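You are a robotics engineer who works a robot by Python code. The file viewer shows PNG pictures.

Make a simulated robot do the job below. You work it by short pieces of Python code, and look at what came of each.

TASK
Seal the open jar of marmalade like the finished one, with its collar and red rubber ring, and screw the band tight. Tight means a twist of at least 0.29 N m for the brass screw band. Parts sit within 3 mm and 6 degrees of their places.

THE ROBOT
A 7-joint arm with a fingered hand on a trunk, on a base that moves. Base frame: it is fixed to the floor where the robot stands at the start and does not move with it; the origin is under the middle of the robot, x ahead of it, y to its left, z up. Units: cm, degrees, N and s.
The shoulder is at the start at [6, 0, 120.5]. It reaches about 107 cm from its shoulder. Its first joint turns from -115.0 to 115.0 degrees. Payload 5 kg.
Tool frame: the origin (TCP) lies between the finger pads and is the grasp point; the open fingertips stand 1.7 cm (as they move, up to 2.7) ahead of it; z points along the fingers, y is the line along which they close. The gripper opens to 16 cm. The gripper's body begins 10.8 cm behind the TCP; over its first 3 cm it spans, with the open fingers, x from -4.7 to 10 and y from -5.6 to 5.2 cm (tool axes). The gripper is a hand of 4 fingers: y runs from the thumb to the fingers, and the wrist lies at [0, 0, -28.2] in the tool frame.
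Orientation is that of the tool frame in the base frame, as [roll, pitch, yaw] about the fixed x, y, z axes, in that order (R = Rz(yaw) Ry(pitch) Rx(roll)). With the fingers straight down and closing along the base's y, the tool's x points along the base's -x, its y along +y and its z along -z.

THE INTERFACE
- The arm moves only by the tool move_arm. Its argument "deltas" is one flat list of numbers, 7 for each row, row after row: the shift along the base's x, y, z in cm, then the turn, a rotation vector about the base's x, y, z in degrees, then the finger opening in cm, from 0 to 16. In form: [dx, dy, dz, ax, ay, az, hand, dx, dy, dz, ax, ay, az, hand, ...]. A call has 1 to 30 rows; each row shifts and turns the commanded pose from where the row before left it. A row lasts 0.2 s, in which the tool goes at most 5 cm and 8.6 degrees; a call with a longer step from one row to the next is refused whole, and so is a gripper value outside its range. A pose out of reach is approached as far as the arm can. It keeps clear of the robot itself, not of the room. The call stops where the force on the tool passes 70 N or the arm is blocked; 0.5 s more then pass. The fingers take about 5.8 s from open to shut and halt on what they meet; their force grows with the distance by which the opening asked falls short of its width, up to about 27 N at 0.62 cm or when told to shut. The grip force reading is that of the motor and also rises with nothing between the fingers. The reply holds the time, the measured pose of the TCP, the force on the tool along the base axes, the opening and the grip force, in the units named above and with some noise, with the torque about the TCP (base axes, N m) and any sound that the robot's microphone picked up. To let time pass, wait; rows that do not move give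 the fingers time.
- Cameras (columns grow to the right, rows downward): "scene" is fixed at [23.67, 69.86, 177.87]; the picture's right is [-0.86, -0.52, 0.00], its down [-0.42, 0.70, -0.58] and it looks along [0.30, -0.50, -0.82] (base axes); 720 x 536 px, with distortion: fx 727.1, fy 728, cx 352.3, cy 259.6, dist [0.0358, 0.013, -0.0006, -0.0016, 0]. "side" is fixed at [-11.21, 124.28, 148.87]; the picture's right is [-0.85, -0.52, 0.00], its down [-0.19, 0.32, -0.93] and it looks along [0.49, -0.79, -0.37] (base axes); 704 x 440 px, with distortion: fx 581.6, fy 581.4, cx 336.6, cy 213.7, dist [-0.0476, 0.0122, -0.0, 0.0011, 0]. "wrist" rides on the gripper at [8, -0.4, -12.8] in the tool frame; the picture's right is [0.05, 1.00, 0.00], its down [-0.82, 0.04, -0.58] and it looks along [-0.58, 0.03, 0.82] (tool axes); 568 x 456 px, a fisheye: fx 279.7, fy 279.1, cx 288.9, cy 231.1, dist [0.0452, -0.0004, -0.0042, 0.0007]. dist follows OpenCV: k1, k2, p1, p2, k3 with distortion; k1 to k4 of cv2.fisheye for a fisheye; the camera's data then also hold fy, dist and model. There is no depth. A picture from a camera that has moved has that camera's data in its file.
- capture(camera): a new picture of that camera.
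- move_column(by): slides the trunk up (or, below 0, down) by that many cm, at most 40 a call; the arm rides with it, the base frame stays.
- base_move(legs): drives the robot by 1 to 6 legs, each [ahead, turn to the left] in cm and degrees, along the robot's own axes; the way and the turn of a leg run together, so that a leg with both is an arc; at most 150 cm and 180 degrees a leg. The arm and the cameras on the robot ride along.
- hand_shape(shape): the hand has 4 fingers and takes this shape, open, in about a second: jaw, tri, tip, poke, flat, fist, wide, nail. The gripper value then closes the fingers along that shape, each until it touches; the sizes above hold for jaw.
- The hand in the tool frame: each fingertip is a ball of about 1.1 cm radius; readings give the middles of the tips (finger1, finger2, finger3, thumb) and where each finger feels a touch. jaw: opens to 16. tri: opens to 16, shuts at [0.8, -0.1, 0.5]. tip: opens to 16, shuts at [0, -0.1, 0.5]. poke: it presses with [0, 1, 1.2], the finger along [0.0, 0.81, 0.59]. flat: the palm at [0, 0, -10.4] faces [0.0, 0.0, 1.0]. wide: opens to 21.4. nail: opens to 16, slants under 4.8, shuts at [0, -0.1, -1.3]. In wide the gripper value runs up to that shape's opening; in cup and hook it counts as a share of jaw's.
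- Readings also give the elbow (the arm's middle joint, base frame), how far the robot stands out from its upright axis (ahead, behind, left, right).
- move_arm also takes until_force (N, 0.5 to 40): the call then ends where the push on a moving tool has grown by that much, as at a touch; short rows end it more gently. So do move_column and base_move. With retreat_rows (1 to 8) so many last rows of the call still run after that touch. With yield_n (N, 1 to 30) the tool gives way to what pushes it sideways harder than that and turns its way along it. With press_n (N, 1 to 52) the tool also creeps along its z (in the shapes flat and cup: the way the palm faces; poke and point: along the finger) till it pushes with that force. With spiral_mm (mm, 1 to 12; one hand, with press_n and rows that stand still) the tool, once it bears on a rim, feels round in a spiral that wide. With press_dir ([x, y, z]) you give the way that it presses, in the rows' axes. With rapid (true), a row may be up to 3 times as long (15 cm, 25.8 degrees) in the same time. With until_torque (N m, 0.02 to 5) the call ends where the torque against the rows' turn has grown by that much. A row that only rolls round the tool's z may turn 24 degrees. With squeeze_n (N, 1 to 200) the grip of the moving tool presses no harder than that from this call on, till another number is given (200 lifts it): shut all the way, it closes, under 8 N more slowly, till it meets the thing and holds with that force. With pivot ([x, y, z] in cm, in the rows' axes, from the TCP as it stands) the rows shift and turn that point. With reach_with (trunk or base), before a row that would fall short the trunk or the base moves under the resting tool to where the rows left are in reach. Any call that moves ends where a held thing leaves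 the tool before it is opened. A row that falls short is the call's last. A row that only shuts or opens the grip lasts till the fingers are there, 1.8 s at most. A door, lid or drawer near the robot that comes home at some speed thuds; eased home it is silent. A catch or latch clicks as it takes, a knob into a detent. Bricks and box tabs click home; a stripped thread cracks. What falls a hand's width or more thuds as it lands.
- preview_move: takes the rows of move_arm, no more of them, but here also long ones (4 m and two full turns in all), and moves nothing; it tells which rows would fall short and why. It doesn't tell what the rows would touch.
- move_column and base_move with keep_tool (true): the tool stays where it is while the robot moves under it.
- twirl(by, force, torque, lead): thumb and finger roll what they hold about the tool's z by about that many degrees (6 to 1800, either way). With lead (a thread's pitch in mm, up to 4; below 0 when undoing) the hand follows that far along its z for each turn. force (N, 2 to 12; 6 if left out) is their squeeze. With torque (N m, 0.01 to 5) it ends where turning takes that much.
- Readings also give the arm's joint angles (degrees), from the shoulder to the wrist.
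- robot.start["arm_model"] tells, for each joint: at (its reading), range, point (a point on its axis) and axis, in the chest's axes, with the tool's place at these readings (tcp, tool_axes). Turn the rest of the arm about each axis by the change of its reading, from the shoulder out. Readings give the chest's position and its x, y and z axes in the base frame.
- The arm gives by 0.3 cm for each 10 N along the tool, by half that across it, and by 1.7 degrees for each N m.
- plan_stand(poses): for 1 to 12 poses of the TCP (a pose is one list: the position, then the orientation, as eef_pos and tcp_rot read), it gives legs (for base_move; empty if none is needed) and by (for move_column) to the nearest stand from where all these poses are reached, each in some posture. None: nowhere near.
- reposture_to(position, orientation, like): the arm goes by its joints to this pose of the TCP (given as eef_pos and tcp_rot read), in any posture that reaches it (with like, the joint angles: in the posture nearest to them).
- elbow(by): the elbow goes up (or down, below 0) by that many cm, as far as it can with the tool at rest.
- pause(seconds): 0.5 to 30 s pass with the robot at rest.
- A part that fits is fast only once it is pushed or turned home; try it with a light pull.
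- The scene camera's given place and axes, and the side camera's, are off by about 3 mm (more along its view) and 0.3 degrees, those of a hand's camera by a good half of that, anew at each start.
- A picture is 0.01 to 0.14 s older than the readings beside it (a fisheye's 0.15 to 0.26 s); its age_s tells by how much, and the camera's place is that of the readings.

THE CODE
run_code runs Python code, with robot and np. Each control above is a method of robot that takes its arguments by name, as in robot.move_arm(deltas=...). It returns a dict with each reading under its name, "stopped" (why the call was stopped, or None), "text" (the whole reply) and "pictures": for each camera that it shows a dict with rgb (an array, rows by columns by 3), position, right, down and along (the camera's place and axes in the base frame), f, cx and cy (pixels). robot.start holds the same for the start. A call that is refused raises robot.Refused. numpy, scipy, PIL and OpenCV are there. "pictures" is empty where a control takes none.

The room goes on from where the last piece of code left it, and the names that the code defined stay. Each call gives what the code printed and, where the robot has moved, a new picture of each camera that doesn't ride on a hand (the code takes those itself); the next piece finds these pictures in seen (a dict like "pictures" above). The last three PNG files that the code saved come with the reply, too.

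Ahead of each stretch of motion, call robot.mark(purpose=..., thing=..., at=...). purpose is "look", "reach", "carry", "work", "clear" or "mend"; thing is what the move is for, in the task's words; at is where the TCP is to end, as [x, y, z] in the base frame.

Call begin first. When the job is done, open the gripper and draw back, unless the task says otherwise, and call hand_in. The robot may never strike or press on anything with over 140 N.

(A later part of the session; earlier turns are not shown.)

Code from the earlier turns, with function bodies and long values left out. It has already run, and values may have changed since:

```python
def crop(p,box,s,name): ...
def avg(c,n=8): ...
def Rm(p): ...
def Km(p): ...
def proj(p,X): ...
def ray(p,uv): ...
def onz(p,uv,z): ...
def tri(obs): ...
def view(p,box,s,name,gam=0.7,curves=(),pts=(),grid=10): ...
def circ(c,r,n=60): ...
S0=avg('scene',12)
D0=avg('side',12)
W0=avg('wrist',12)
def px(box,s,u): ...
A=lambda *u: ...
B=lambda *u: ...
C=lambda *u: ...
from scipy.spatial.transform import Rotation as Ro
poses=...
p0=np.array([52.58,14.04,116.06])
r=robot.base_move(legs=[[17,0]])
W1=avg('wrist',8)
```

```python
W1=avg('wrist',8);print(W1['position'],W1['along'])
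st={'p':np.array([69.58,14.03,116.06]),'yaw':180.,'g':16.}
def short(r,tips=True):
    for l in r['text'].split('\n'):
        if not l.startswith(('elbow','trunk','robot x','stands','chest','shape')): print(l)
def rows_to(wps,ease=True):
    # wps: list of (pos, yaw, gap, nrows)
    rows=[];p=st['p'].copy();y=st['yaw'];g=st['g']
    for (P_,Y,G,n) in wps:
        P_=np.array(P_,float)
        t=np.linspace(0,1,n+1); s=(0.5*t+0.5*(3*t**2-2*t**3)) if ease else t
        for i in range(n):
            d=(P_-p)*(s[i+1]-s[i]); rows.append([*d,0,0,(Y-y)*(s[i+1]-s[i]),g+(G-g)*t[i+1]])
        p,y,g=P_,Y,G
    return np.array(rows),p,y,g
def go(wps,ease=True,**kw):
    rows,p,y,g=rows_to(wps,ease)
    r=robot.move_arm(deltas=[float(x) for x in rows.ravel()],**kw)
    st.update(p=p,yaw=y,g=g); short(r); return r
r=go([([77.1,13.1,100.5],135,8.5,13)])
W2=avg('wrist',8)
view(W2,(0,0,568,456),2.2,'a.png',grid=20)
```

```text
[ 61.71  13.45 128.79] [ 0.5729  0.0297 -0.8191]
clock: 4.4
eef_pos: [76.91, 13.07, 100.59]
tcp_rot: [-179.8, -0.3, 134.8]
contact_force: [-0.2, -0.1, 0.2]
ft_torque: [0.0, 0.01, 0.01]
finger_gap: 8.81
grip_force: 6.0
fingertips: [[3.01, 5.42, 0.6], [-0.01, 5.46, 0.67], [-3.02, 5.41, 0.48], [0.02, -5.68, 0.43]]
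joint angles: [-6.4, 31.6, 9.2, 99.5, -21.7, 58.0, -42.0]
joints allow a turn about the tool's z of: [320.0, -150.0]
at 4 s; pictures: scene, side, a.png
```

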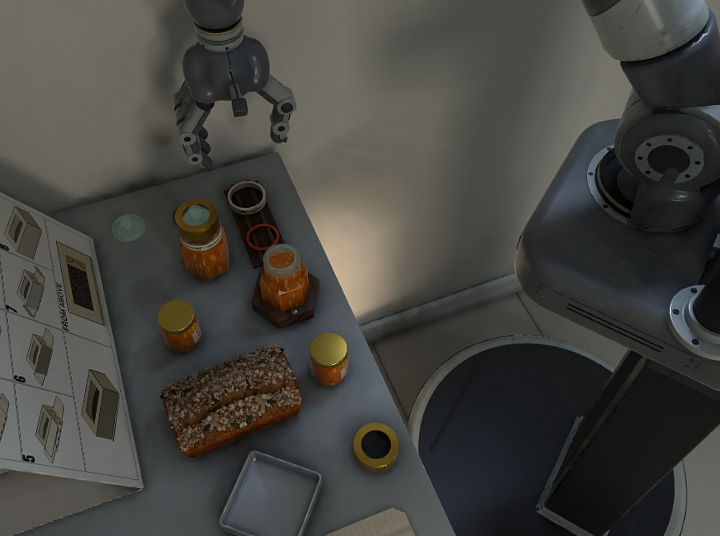

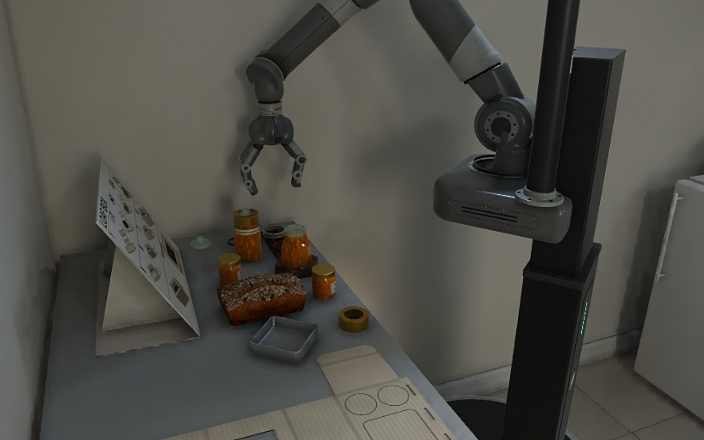

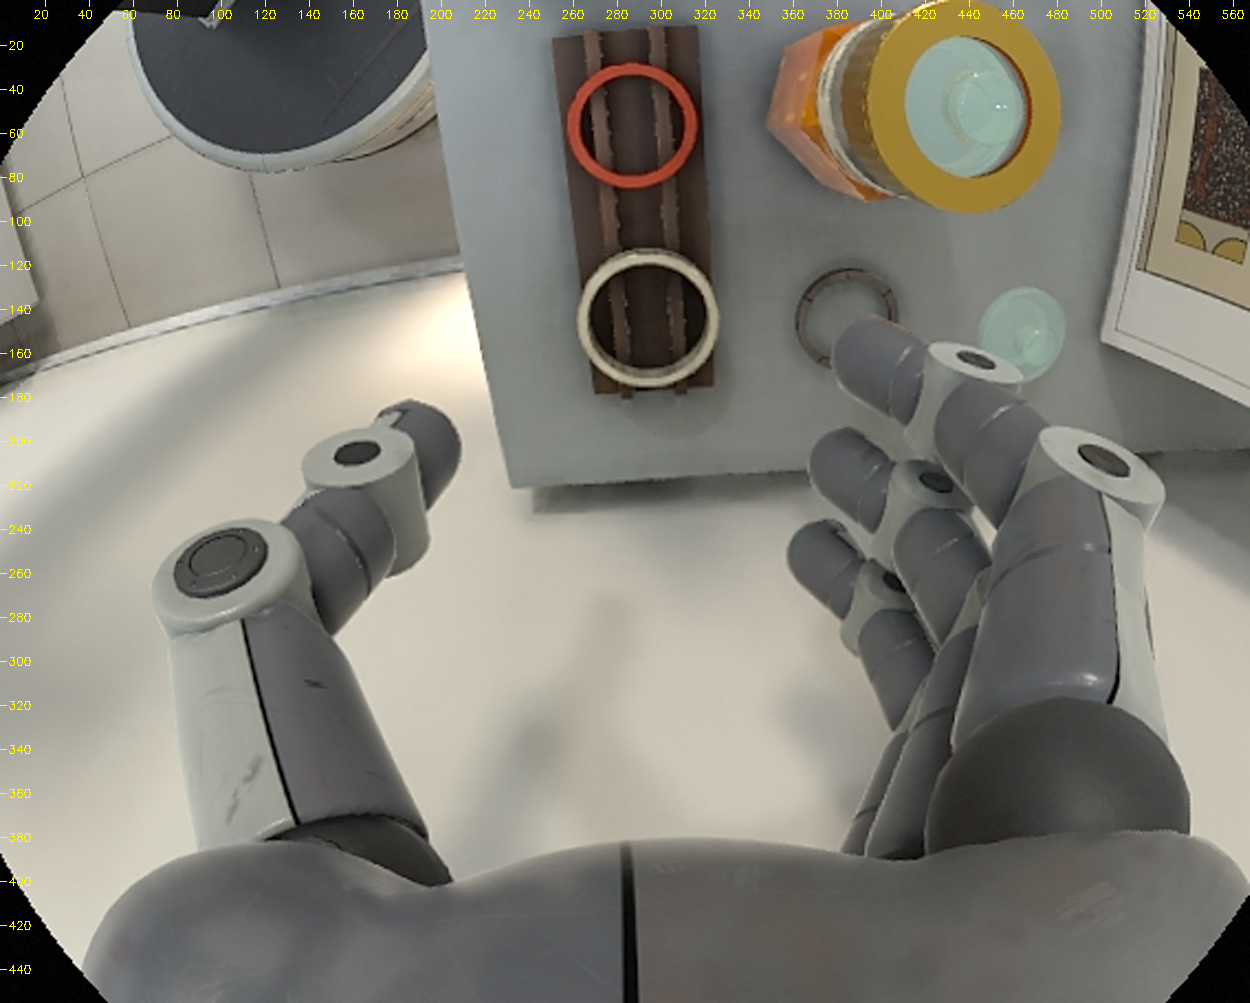

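```python
print(W2['position'],W2['along'])
view(W2,(230,0,350,190),6,'a.png',gam=0.55)
view(W2,(335,0,520,185),6,'b.png',gam=0.7)
view(W1,(325,25,420,110),11,'c.png',gam=0.7)
```

```text
[ 71.06  18.35 113.58] [ 0.4237 -0.3878 -0.8186]
at 4 s; pictures: a.png, b.png, c.png
```

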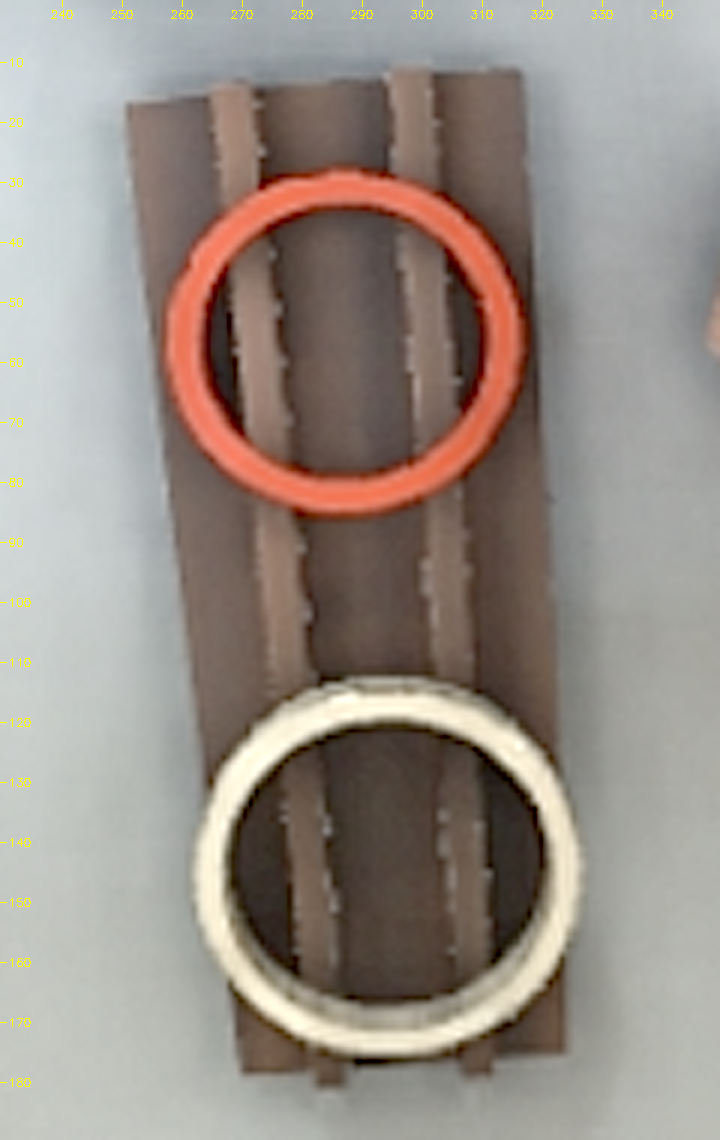

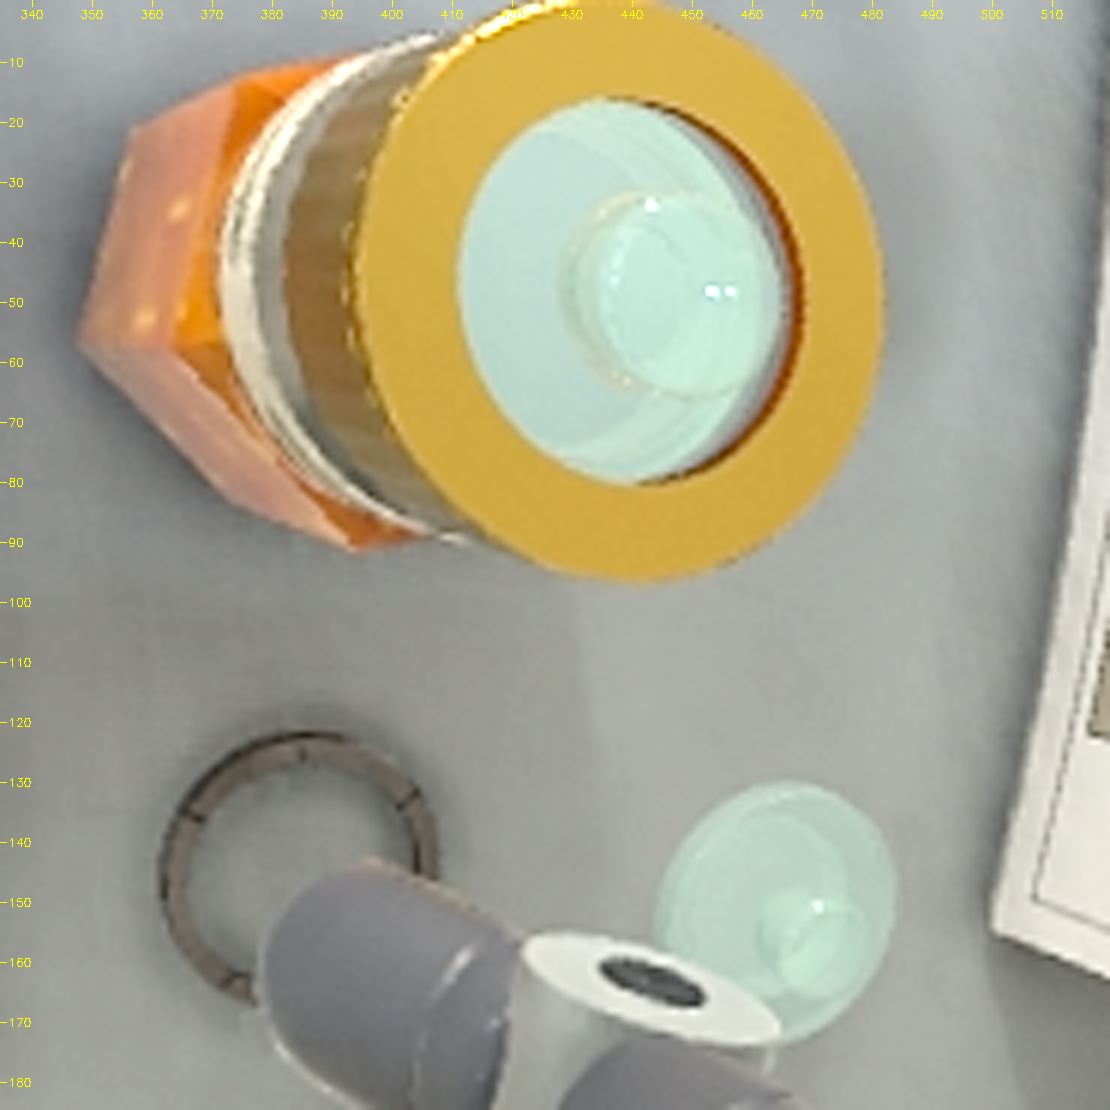

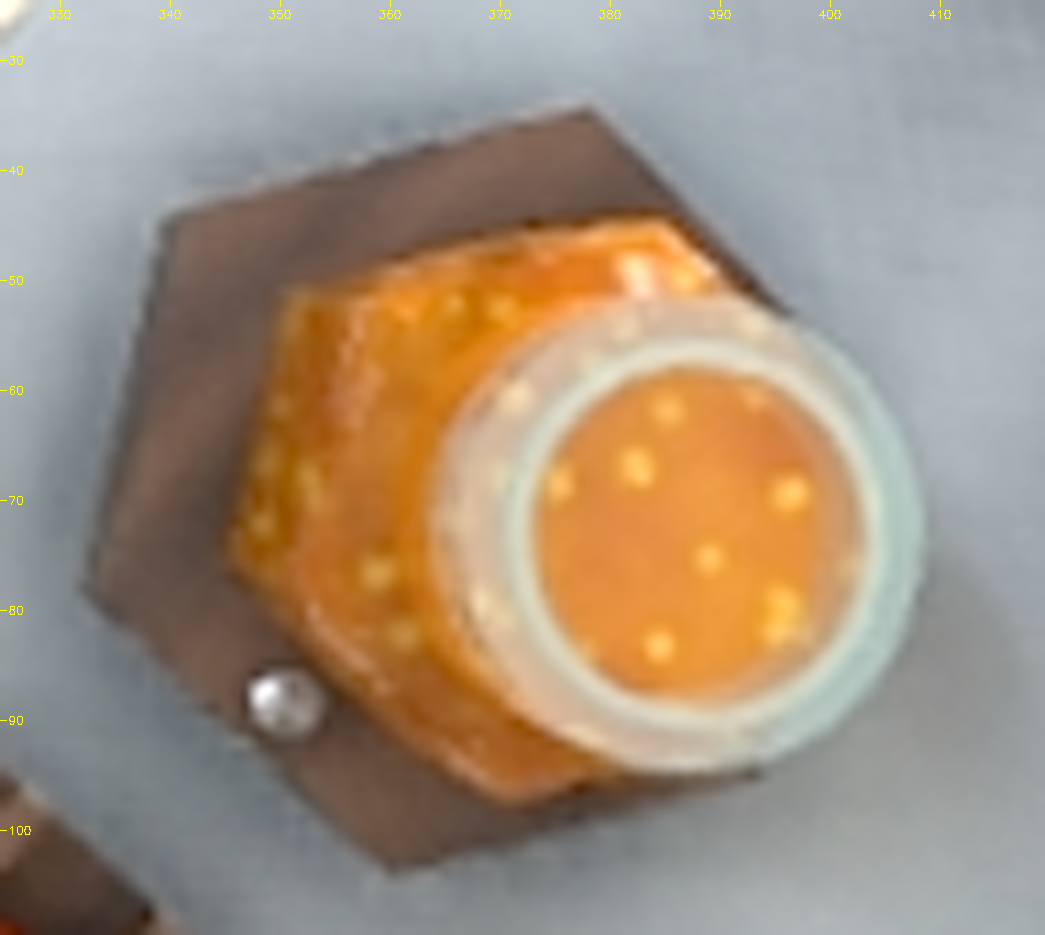

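```python
from scipy.optimize import least_squares
from scipy.ndimage import map_coordinates, gaussian_filter
E=lambda *u:px((200,30),5,u); F=lambda *u:px((230,0),6,u); G=lambda *u:px((335,0),6,u); H=lambda *u:px((325,25),11,u)
V={'S':S0,'D':D0,'W0':W0,'W1':W1,'W2':W2}
PT={'rackA':{'S':A(619,683),'W0':C(538,445),'W1':E(737,428),'W2':F(523,68)},
'rackB':{'W0':C(392,330),'W1':E(597,300),'W2':F(126,103)},
'rackC':{'S':A(650,77),'W0':C(50,684),'W1':E(258,689),'W2':F(241,1075)},
'rackD':{'S':A(414,147),'W1':E(397,789),'W2':F(567,1052)},
'rail1':{'W0':C(92,722),'W1':E(298,729),'W2':F(330,1086),'S':A(578,72)},
'rail2':{'W1':E(359,773),'W2':F(477,1077),'S':A(474,101)},
'rail3':{'W0':C(437,382),'W1':E(640,340),'W2':F(233,85)},
'rail4':{'W0':C(505,424),'W1':E(703,401),'W2':F(409,70)},
'poster':{'W2':G(990,930),'W1':E(861,1075),'W0':C(665,1005)},
'screw':{'S':A(907,990),'W0':C(759,150)},
'red':{'S':A(686,467),'W0':C(374,500),'W1':E(581,469),'W2':F(345,342)},
'collar':{'S':A(573,181),'W0':C(196,690),'D':B(710,238),'W1':E(404,672),'W2':F(388,876)},
'fin':{'S':A(217,316),'W0':C(655,877),'D':B(488,102),'W1':E(886,781),'W2':G(632,291)},
'jar':{'S':A(815,615),'W0':C(724,396),'D':B(886,228),'W1':H(705,535)},
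'band':{'S':(375.8,443.8),'D':(353.5,314),'W0':(459.2,40.5)},
'lid':{'S':(127.8,227),'D':B(127,350),'W1':E(772,1002),'W2':G(776,914)},
'knob':{'S':(125.5,220),'D':B(123,297),'W1':E(780,1020),'W2':G(822,950)},
'peel1':{'S':A(761,632),'W1':H(780,617),'W0':C(768,403)},
'peel2':{'S':A(793,668),'W1':H(790,492),'W0':C(776,350)},
'peel3':{'S':A(779,599),'W1':H(659,646),'W0':C(709,416)},
'peel4':{'S':A(868,616),'W1':H(636,468),'W0':C(704,341)},
}
CI={}  # name -> dict(init=[x,y,z,r], obs={view:uv array})
def corr(p,c,e=None):
    q=dict(p);R=Rm(p)
    U,_,Vt=np.linalg.svd(R);R=U@Vt
    if e is not None: c=c+e
    q['position']=p['position']+c[:3]@R
    R2=Ro.from_rotvec(np.radians(c[3:])).as_matrix()@R
    q['right'],q['down'],q['along']=R2;return q
def cres(p,c,uv):
    X=onz(p,uv,c[2]);t=np.arctan2(X[:,1]-c[1],X[:,0]-c[0])
    f=lambda t:proj(p,np.c_[c[0]+c[3]*np.cos(t),c[1]+c[3]*np.sin(t),np.full(len(t),c[2])])
    a=f(t);T=f(t+.01)-a;T/=np.linalg.norm(T,axis=1,keepdims=True)
    d=uv-a;return d[:,0]*T[:,1]-d[:,1]*T[:,0]
CAL={}
def BA(verbose=True):
    wn=[k for k in V if k[0]=='W'];pn=list(PT);cn=list(CI)
    x0=np.r_[np.zeros(18+6*len(wn)),np.ravel([tri([(V[v],np.array(u)) for v,u in PT[k].items()])[0] for k in pn]),np.ravel([CI[k]['init'] for k in cn])]
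    def cams(x):
        o={'S':corr(V['S'],x[:6]),'D':corr(V['D'],x[6:12])}
        for i,k in enumerate(wn): o[k]=corr(V[k],x[12:18],x[18+6*i:24+6*i])
        return o
    n0=18+6*len(wn);n1=n0+3*len(pn)
    sig=np.r_[[.3,.3,.5,.3,.3,.3]*2,[.17,.17,.25,.17,.17,.17],np.ravel([[.03,.03,.03,.04,.04,.04] if k!='W1' else [.08,.08,.08,.08,.08,.08] for k in wn])]
    def res(x):
        cs=cams(x);r=[x[:n0]/sig]
        for i,k in enumerate(pn):
            for v,u in PT[k].items(): r.append((proj(cs[v],x[n0+3*i:n0+3*i+3])[0]-u)/0.45)
        for i,k in enumerate(cn):
            for v,u in CI[k]['obs'].items(): r.append(cres(cs[v],x[n1+4*i:n1+4*i+4],u)/0.3*np.sqrt(5/len(u)))
        return np.concatenate(r)
    s=least_squares(res,x0,loss='soft_l1',f_scale=2.);x=s.x
    sd=np.sqrt(np.diag(np.linalg.inv(s.jac.T@s.jac)))
    CAL.update(S=x[:6],D=x[6:12],W=x[12:18],cams=cams(x),pts={k:x[n0+3*i:n0+3*i+3] for i,k in enumerate(pn)},circ={k:x[n1+4*i:n1+4*i+4] for i,k in enumerate(cn)})
    print('cost',s.cost,len(s.fun));print('S',x[:6].round(2),'D',x[6:12].round(2),'W',x[12:18].round(2),sd[12:18].round(2))
    for i,k in enumerate(pn):
        if verbose: print(k,CAL['pts'][k].round(2),sd[n0+3*i:n0+3*i+3].round(2),{v:tuple((proj(CAL['cams'][v],CAL['pts'][k])[0]-u).round(1).tolist()) for v,u in PT[k].items()})
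    for i,k in enumerate(cn):
        print(k,CAL['circ'][k].round(2),sd[n1+4*i:n1+4*i+4].round(2),{v:round(float(np.sqrt(np.mean(cres(CAL['cams'][v],CAL['circ'][k],u)**2))),2) for v,u in CI[k]['obs'].items()})
BA()
```

```text
cost 94.16726308628571 182
S [ 0.32  0.57 -0.58 -0.15 -0.2   0.04] D [-0.21  0.11 -0.08  0.09  0.11 -0.33] W [-0.29  0.13  0.05  0.13 -0.02 -0.02] [0.14 0.14 0.19 0.12 0.12 0.13]
rackA [69.27 22.8  85.31] [0.11 0.14 0.26] {'S': (-0.1, -0.0), 'W0': (0.3, -0.0), 'W1': (0.5, 0.0), 'W2': (-0.4, 0.3)}
rackB [65.65 18.01 85.41] [0.1  0.14 0.28] {'W0': (0.3, -0.1), 'W1': (0.3, 0.0), 'W2': (-0.2, 0.3)}
rackC [78.98  7.85 85.45] [0.14 0.13 0.31] {'S': (0.0, -0.4), 'W0': (-0.2, -0.4), 'W1': (0.2, -0.0), 'W2': (0.2, -0.1)}
rackD [82.64 12.55 85.27] [0.17 0.13 0.34] {'S': (-0.4, -0.2), 'W1': (-0.3, 0.0), 'W2': (-0.1, -0.3)}
rail1 [79.95  9.24 86.35] [0.14 0.13 0.31] {'W0': (-0.5, 0.2), 'W1': (-0.1, -0.3), 'W2': (0.5, -0.2), 'S': (0.2, -0.2)}
rail2 [81.57 11.26 86.3 ] [0.16 0.13 0.34] {'W1': (-0.3, -0.1), 'W2': (0.2, -0.2), 'S': (0.0, -0.2)}
rail3 [66.71 19.32 86.38] [0.11 0.14 0.28] {'W0': (0.1, -0.3), 'W1': (0.5, 0.5), 'W2': (-0.3, 0.2)}
rail4 [68.27 21.42 86.07] [0.11 0.14 0.29] {'W0': (-0.5, 0.3), 'W1': (0.3, -0.8), 'W2': (0.2, 0.1)}
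poster [94.73 31.85 84.95] [0.5 0.3 0.6] {'W2': (0.3, -0.5), 'W1': (-0.7, 0.5), 'W0': (-0.2, -0.1)}
screw [58.64 27.08 87.34] [0.12 0.16 0.28] {'S': (-0.3, -0.2), 'W0': (0.0, -0.4)}
red [70.76 17.85 86.56] [0.11 0.13 0.26] {'S': (0.0, 0.2), 'W0': (0.1, 0.1), 'W1': (0.2, 0.2), 'W2': (-0.3, 0.1)}
collar [77.47 12.75 87.36] [0.12 0.12 0.28] {'S': (-0.0, -0.2), 'W0': (0.0, -0.4), 'D': (0.6, 0.1), 'W1': (0.2, 0.2), 'W2': (0.1, 0.1)}
fin [75.83 25.46 96.92] [0.12 0.14 0.24] {'S': (-0.0, -0.6), 'W0': (0.2, -0.4), 'D': (-0.1, 0.2), 'W1': (0.1, -0.2), 'W2': (0.0, 0.1)}
jar [61.72 24.73 95.72] [0.11 0.15 0.24] {'S': (0.0, -0.3), 'W0': (0.8, -0.9), 'D': (-0.1, -0.2), 'W1': (-0.4, 0.4)}
band [38.37 38.28 87.27] [0.13 0.19 0.25] {'S': (0.1, -0.1), 'D': (-0.2, 0.2), 'W0': (0.1, -0.0)}
lid [90.46 27.1  85.98] [0.17 0.15 0.27] {'S': (0.1, 0.2), 'D': (-0.1, -0.3), 'W1': (-0.3, -0.0), 'W2': (0.1, -0.0)}
knob [90.39 27.04 87.77] [0.17 0.15 0.26] {'S': (0.1, 0.1), 'D': (0.1, 0.0), 'W1': (-0.3, 1.6), 'W2': (-0.0, -0.4)}
peel1 [62.33 25.74 95.7 ] [0.11 0.15 0.25] {'S': (-0.0, 0.6), 'W1': (0.1, -0.7), 'W0': (-0.4, 2.2)}
peel2 [61.07 25.78 95.39] [0.12 0.15 0.26] {'S': (3.0, 0.8), 'W1': (0.2, 0.2), 'W0': (-0.2, 1.9)}
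peel3 [62.83 24.58 95.15] [0.11 0.14 0.24] {'S': (-0.5, 0.2), 'W1': (-0.2, -1.1), 'W0': (-0.1, 0.7)}
peel4 [60.98 24.05 95.22] [0.11 0.14 0.25] {'S': (-0.1, 0.5), 'W1': (-0.0, -0.8), 'W0': (-0.4, 1.4)}
at 4 s; pictures: none, as the robot has not moved
```

```python
for k in ['peel1','peel2','peel3','peel4']: PT.pop(k)
PT['knob'].pop('W1')
BA()
print(r.keys())
# nominal hand-eye from start
Rt0=np.diag([-1.,1,-1]);Rc0=Rm(corr(W0,np.zeros(6)))
HE_R=Rc0@Rt0; print(HE_R, (W0['position']-np.array([52.58,14.04,116.06]))@Rt0)
Rt2=(HE_R.T@Rm(corr(W2,np.zeros(6)))).T;print((W2['position']-np.array(r['eef_pos']))@Rt2, Ro.from_matrix(Rt2).as_euler('xyz',degrees=True))
HE_t=np.array([8,-.4,-12.8])
def toolpose(w):
    Rt=(HE_R.T@Rm(corr(w,np.zeros(6)))).T; return w['position']-Rt@HE_t,Rt
print(toolpose(W0)[0],toolpose(W1)[0],toolpose(W2)[0])
def sph(p,c,rad=1.1,n=30):
    d=c-p['position'];d/=np.linalg.norm(d);a=np.cross(d,[0,0,1.]);a/=np.linalg.norm(a);b=np.cross(d,a)
    t=np.linspace(0,2*np.pi,n,endpoint=False);return c+rad*(np.outer(np.cos(t),a)+np.outer(np.sin(t),b))
S2=avg('scene',8);D2=avg('side',8)
t2,Rt2=toolpose(W2);tips2=np.array(r['fingertips']);tw=t2+tips2@Rt2.T
s=corr(S2,CAL['S']);d=corr(D2,CAL['D']);w=corr(W2,CAL['W'])
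view(s,(165,80,305,180),8,'a.png',curves=[sph(s,c) for c in tw])
view(d,(230,130,315,205),12,'b.png',curves=[sph(d,c) for c in tw])
view(w,(150,130,440,295),4,'c.png',curves=[sph(w,c) for c in tw])
```

```text
cost 40.84095707911327 156
S [ 0.19  0.14 -0.56  0.05 -0.19  0.19] D [-0.21  0.04  0.02  0.1   0.18 -0.16] W [-0.07  0.02  0.06  0.29  0.06  0.01] [0.12 0.13 0.19 0.14 0.11 0.13]
rackA [69.39 22.91 85.32] [0.11 0.13 0.25] {'S': (-0.3, 0.2), 'W0': (0.1, 0.4), 'W1': (0.6, -0.2), 'W2': (-0.5, 0.3)}
rackB [65.77 18.17 85.29] [0.1  0.13 0.27] {'W0': (0.2, 0.1), 'W1': (0.2, -0.4), 'W2': (-0.0, 0.3)}
rackC [79.07  8.01 85.47] [0.13 0.12 0.3 ] {'S': (0.0, -0.3), 'W0': (-0.0, -0.2), 'W1': (-0.1, -0.0), 'W2': (0.2, -0.1)}
rackD [82.71 12.72 85.33] [0.16 0.13 0.33] {'S': (-0.3, -0.2), 'W1': (-0.3, 0.1), 'W2': (-0.1, -0.4)}
rail1 [80.04  9.4  86.38] [0.14 0.12 0.3 ] {'W0': (-0.4, 0.5), 'W1': (-0.3, -0.3), 'W2': (0.5, -0.3), 'S': (0.2, -0.1)}
rail2 [81.63 11.44 86.38] [0.16 0.13 0.33] {'W1': (-0.4, 0.0), 'W2': (0.2, -0.2), 'S': (0.1, -0.2)}
rail3 [66.84 19.47 86.25] [0.1  0.13 0.27] {'W0': (0.0, -0.1), 'W1': (0.5, 0.1), 'W2': (-0.2, 0.2)}
rail4 [68.39 21.58 85.92] [0.11 0.13 0.29] {'W0': (-0.6, 0.4), 'W1': (0.3, -1.2), 'W2': (0.2, 0.1)}
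poster [94.73 31.91 85.01] [0.52 0.3  0.63] {'W2': (0.3, -0.6), 'W1': (-0.6, 0.6), 'W0': (-0.5, -0.2)}
screw [58.67 27.17 87.49] [0.12 0.15 0.27] {'S': (-0.0, -0.0), 'W0': (0.0, -0.0)}
red [70.88 17.98 86.57] [0.1  0.12 0.26] {'S': (-0.1, 0.5), 'W0': (0.1, 0.6), 'W1': (0.2, 0.0), 'W2': (-0.4, 0.1)}
collar [77.55 12.91 87.4 ] [0.12 0.12 0.27] {'S': (-0.0, -0.0), 'W0': (0.1, -0.1), 'D': (0.6, 0.1), 'W1': (0.1, 0.2), 'W2': (0.0, 0.1)}
fin [75.91 25.58 96.94] [0.11 0.13 0.23] {'S': (0.1, -0.2), 'W0': (-0.1, -0.0), 'D': (-0.1, 0.2), 'W1': (0.3, -0.1), 'W2': (-0.0, 0.1)}
jar [61.84 24.82 95.75] [0.1  0.13 0.23] {'S': (-0.0, 0.1), 'W0': (0.3, 0.1), 'D': (-0.2, -0.1), 'W1': (-0.3, -0.1)}
band [38.46 38.28 87.38] [0.13 0.17 0.24] {'S': (0.2, 0.0), 'D': (-0.1, 0.0), 'W0': (0.0, 0.1)}
lid [90.55 27.22 85.95] [0.16 0.14 0.26] {'S': (0.1, 0.2), 'D': (-0.1, -0.2), 'W1': (-0.3, 0.1), 'W2': (0.1, -0.0)}
knob [90.53 27.14 87.74] [0.16 0.14 0.26] {'S': (0.0, 0.0), 'D': (-0.0, 0.0), 'W2': (0.0, 0.0)}
dict_keys(['stopped', 'text', 'clock', 'eef_pos', 'tcp_rot', 'contact_force', 'ft_torque', 'finger_gap', 'grip_force', 'shape', 'fingertips', 'joint angles', 'elbow', "joints allow a turn about the tool's z of", 'trunk travel left (down, up)', 'robot x, y, heading', 'stands out', 'chest position', 'chest axes', 'pictures'])
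[[ 5.14147314e-02  9.98677341e-01  3.07759887e-04]
 [-8.15914720e-01  4.21832943e-02 -5.76631372e-01]
 [-5.75881667e-01  2.93962413e-02  8.17004386e-01]] [  8.    -0.47 -12.88]
[  7.90267388  -0.46463021 -12.96814807] [-1.79799686e+02 -1.47539653e-01  1.34881777e+02]
[ 52.58  13.97 116.14] [ 69.6625902   13.85465143 115.96063656] [ 76.93360569  12.95554024 100.75812182]
at 4 s; pictures: a.png, b.png, c.png
```

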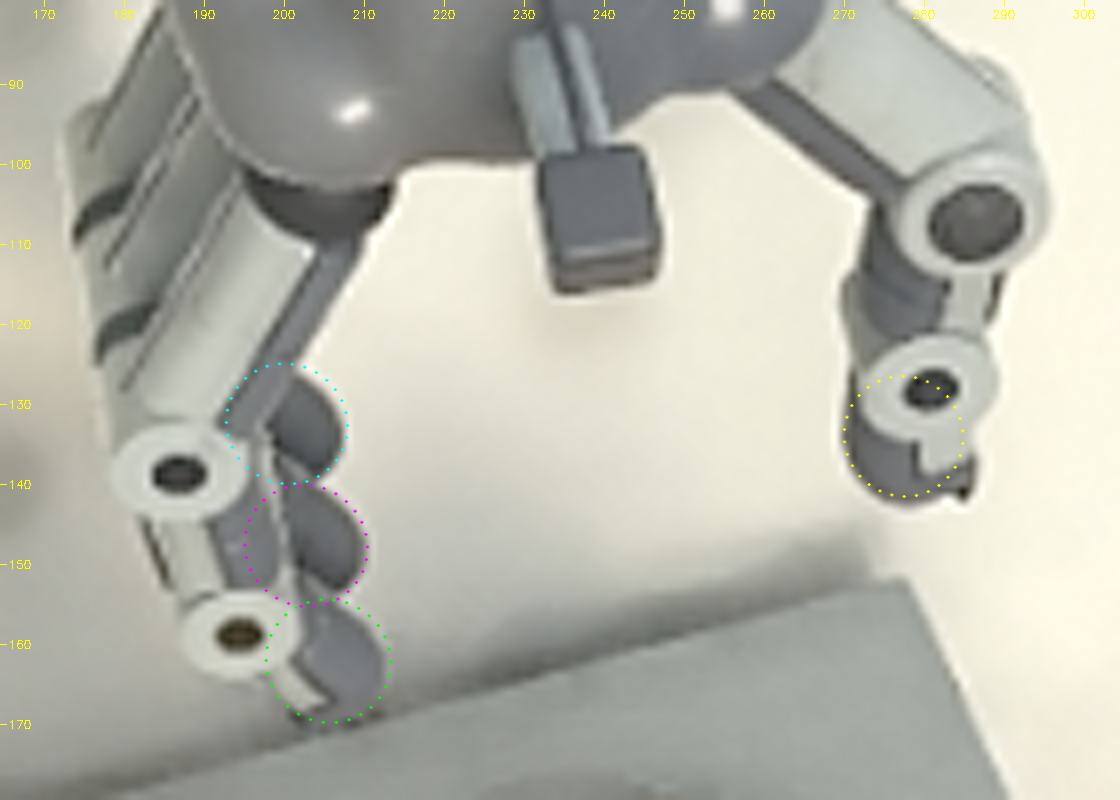

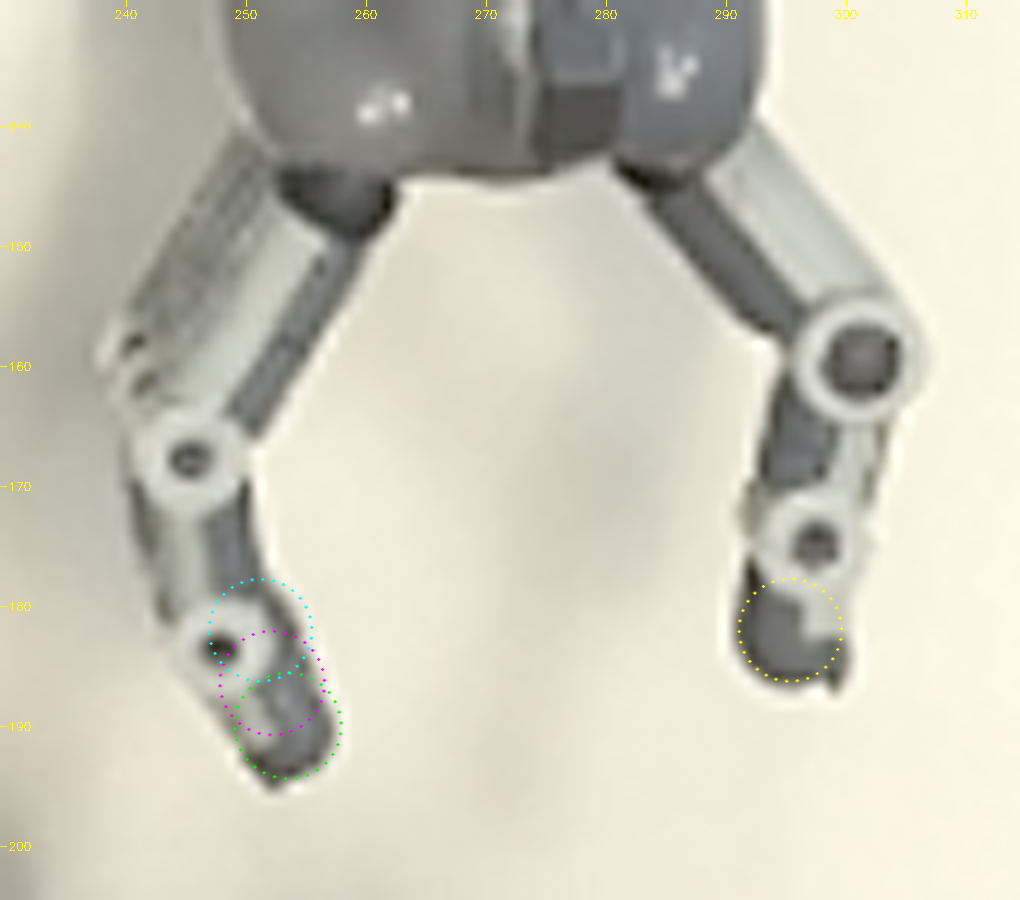

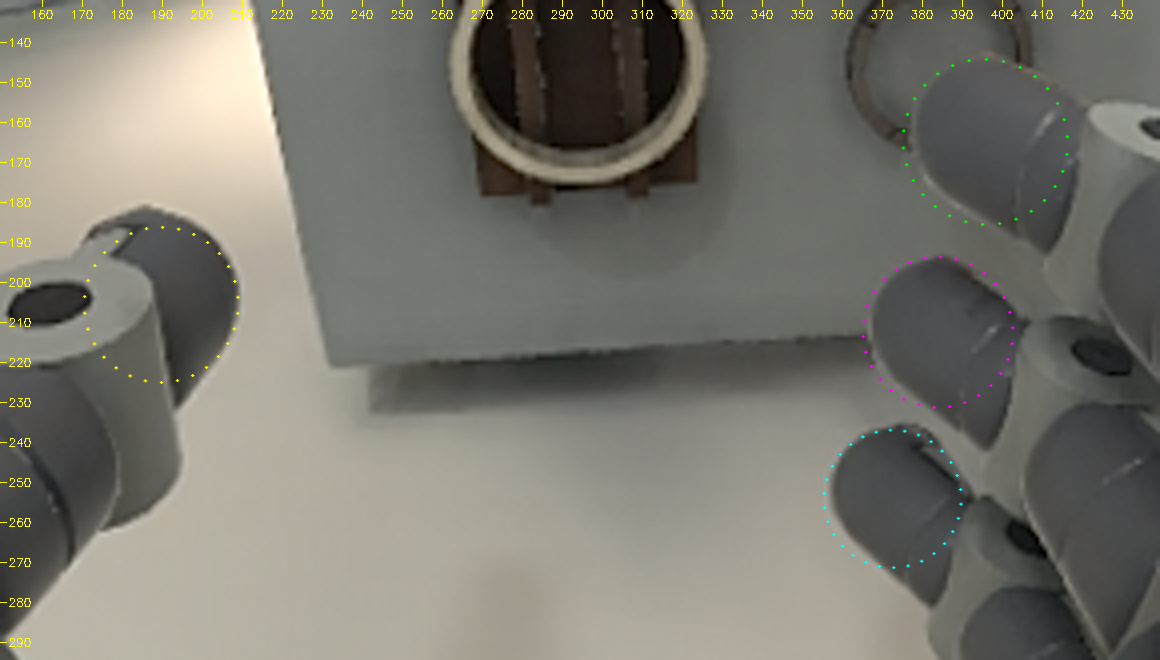

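```python
HE_t=np.array([7.98,-.44,-12.84])
def sync(w):
    t,R=toolpose(w);e=Ro.from_matrix(R).as_euler('xyz',degrees=True)
    print('tool',t.round(2),e.round(2));st['p']=t.copy();return t,R
sync(W2)
r=go([([77.55,12.91,89.6],135,7.7,8)])
W3=avg('wrist',8);t3,R3=sync(W3);tips3=np.array(r['fingertips'])
w=corr(W3,CAL['W'])
view(w,(170,30,430,280),4.5,'a.png',curves=[circ([77.55,12.91,87.4],3.1),circ([77.55,12.91,87.4],2.65),circ([77.55,12.91,86.3],2.65),circ([70.88,17.98,86.57],2.65)],grid=20)
```

```text
tool [ 76.95  13.   100.72] [-1.7980e+02 -1.5000e-01  1.3488e+02]
clock: 6.4
eef_pos: [77.26, 13.1, 89.42]
tcp_rot: [-179.8, -0.3, 134.8]
contact_force: [0.4, 0.4, 0.0]
ft_torque: [0.0, 0.01, 0.03]
finger_gap: 7.7
grip_force: 0.2
fingertips: [[3.0, 4.84, 0.63], [-0.06, 4.92, 0.57], [-2.97, 4.92, 0.65], [-0.03, -5.16, 0.42]]
joint angles: [-7.2, 43.1, 8.0, 99.4, -20.2, 44.6, -36.6]
joints allow a turn about the tool's z of: [290.0, -160.0]
tool [77.42 13.02 89.3 ] [-179.76   -0.27  134.9 ]
at 6 s; pictures: scene, side, a.png
```

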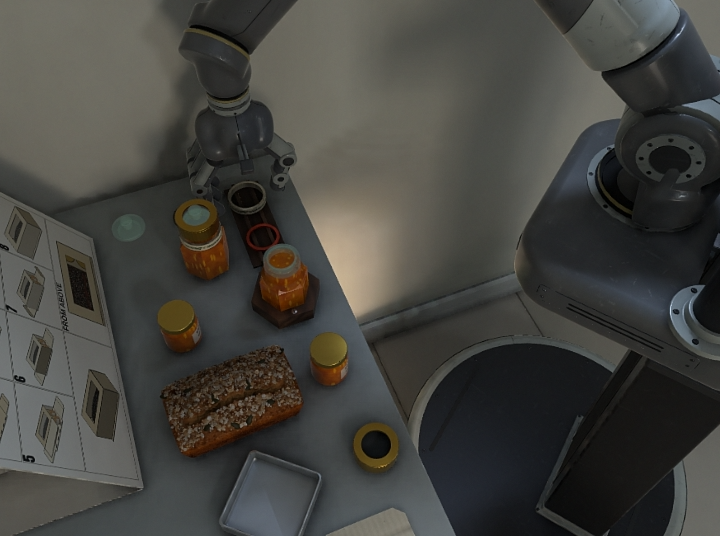

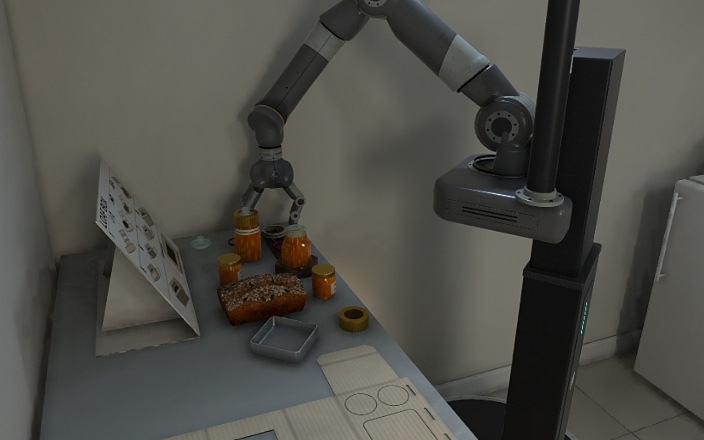

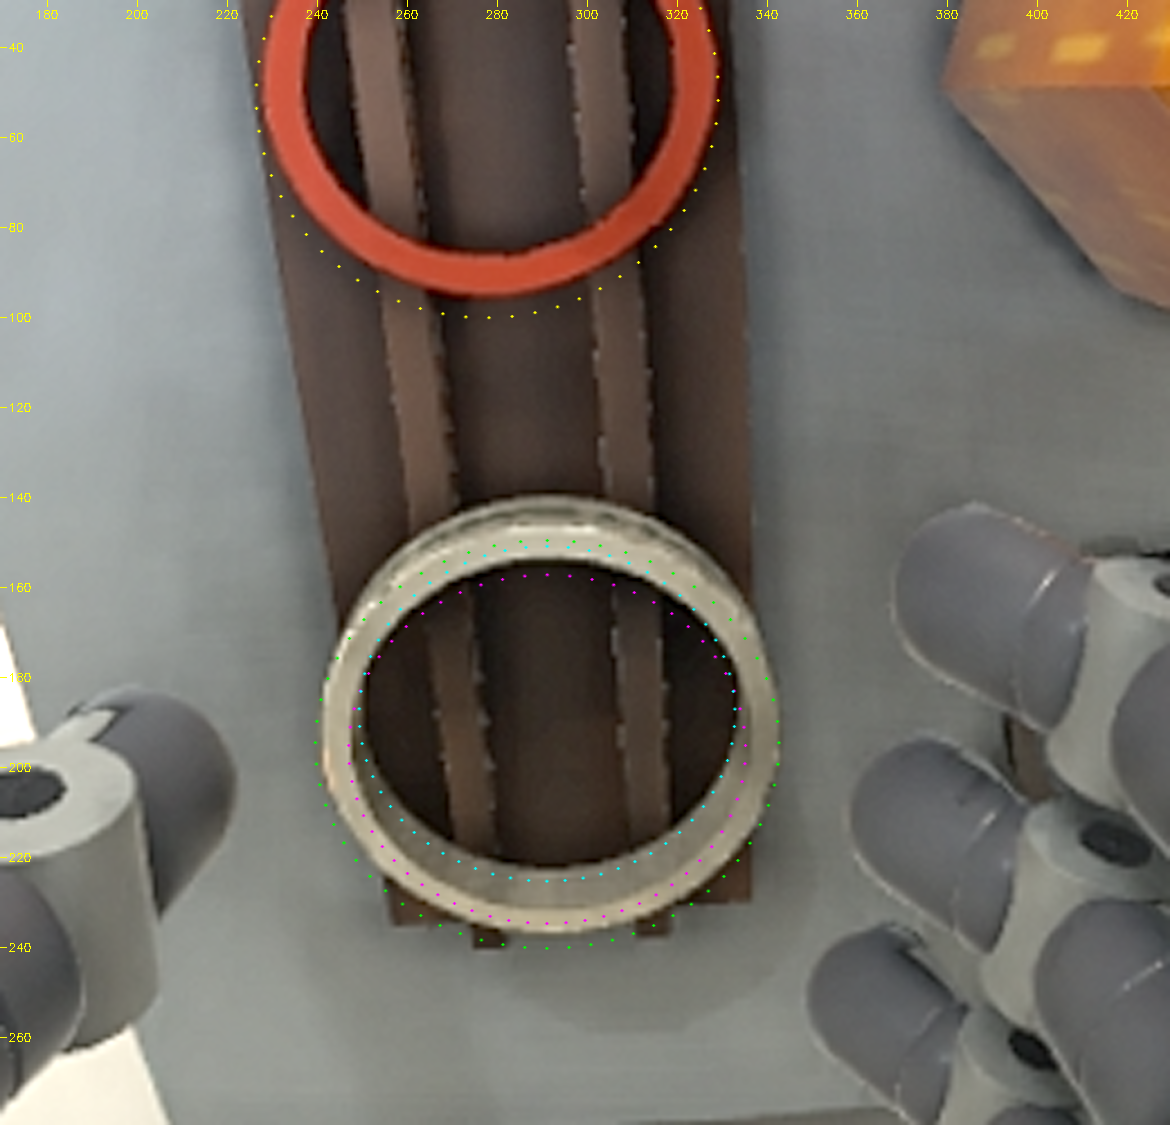

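```python
for i in range(3):
    c=robot.capture(camera='wrist');p=c['pictures']['wrist'];print([k for k in c],p['position'],p['along'],p['right'],p['age_s'],np.abs(p['rgb']-W3['f32']).mean())
am=robot.start['arm_model']
def FK(r):
    q=np.radians(np.array(r['joint angles'])-am['at']);p=np.array(am['tcp'],float);R=np.array(am['tool_axes'],float).T
    for i in range(6,-1,-1):
        a=np.array(am['axis'][i]);a=a/np.linalg.norm(a);M=Ro.from_rotvec(a*q[i]).as_matrix();o=np.array(am['point'][i])
        p=o+M@(p-o);R=M@R
    Cx=np.array(r['chest axes']).T
    return (np.array(r['chest position'])+Cx@p).round(2),Ro.from_matrix(Cx@R).as_euler('xyz',degrees=True).round(2)
print(FK(r),r['chest position'],r['chest axes'],FK(robot.start))
view(w,(0,0,568,456),2.2,'a.png',grid=20)
```

```text
['stopped', 'text', 'taken', 'pictures'] [ 71.56  18.36 102.18] [ 0.4222 -0.3869 -0.8197] [ 0.6711  0.7414 -0.0043] 0.181 1.5044955
['stopped', 'text', 'taken', 'pictures'] [ 71.56  18.36 102.18] [ 0.4222 -0.3869 -0.8197] [ 0.6711  0.7414 -0.0043] 0.181 1.8905962
['stopped', 'text', 'taken', 'pictures'] [ 71.56  18.36 102.18] [ 0.4222 -0.3869 -0.8197] [ 0.6711  0.7414 -0.0043] 0.181 0.81381416
(array([77.34, 13.08, 89.43]), array([-179.84,   -0.25,  134.86])) [16.61, 0.04, 120.55] [[1.0, 0.0, -0.0002], [0.0, 1.0, -0.0002], [0.0002, 0.0002, 1.0]] (array([ 52.67,  14.15, 116.29]), array([-1.7999e+02,  4.0000e-02,  1.7998e+02]))
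at 6 s; pictures: a.png
```

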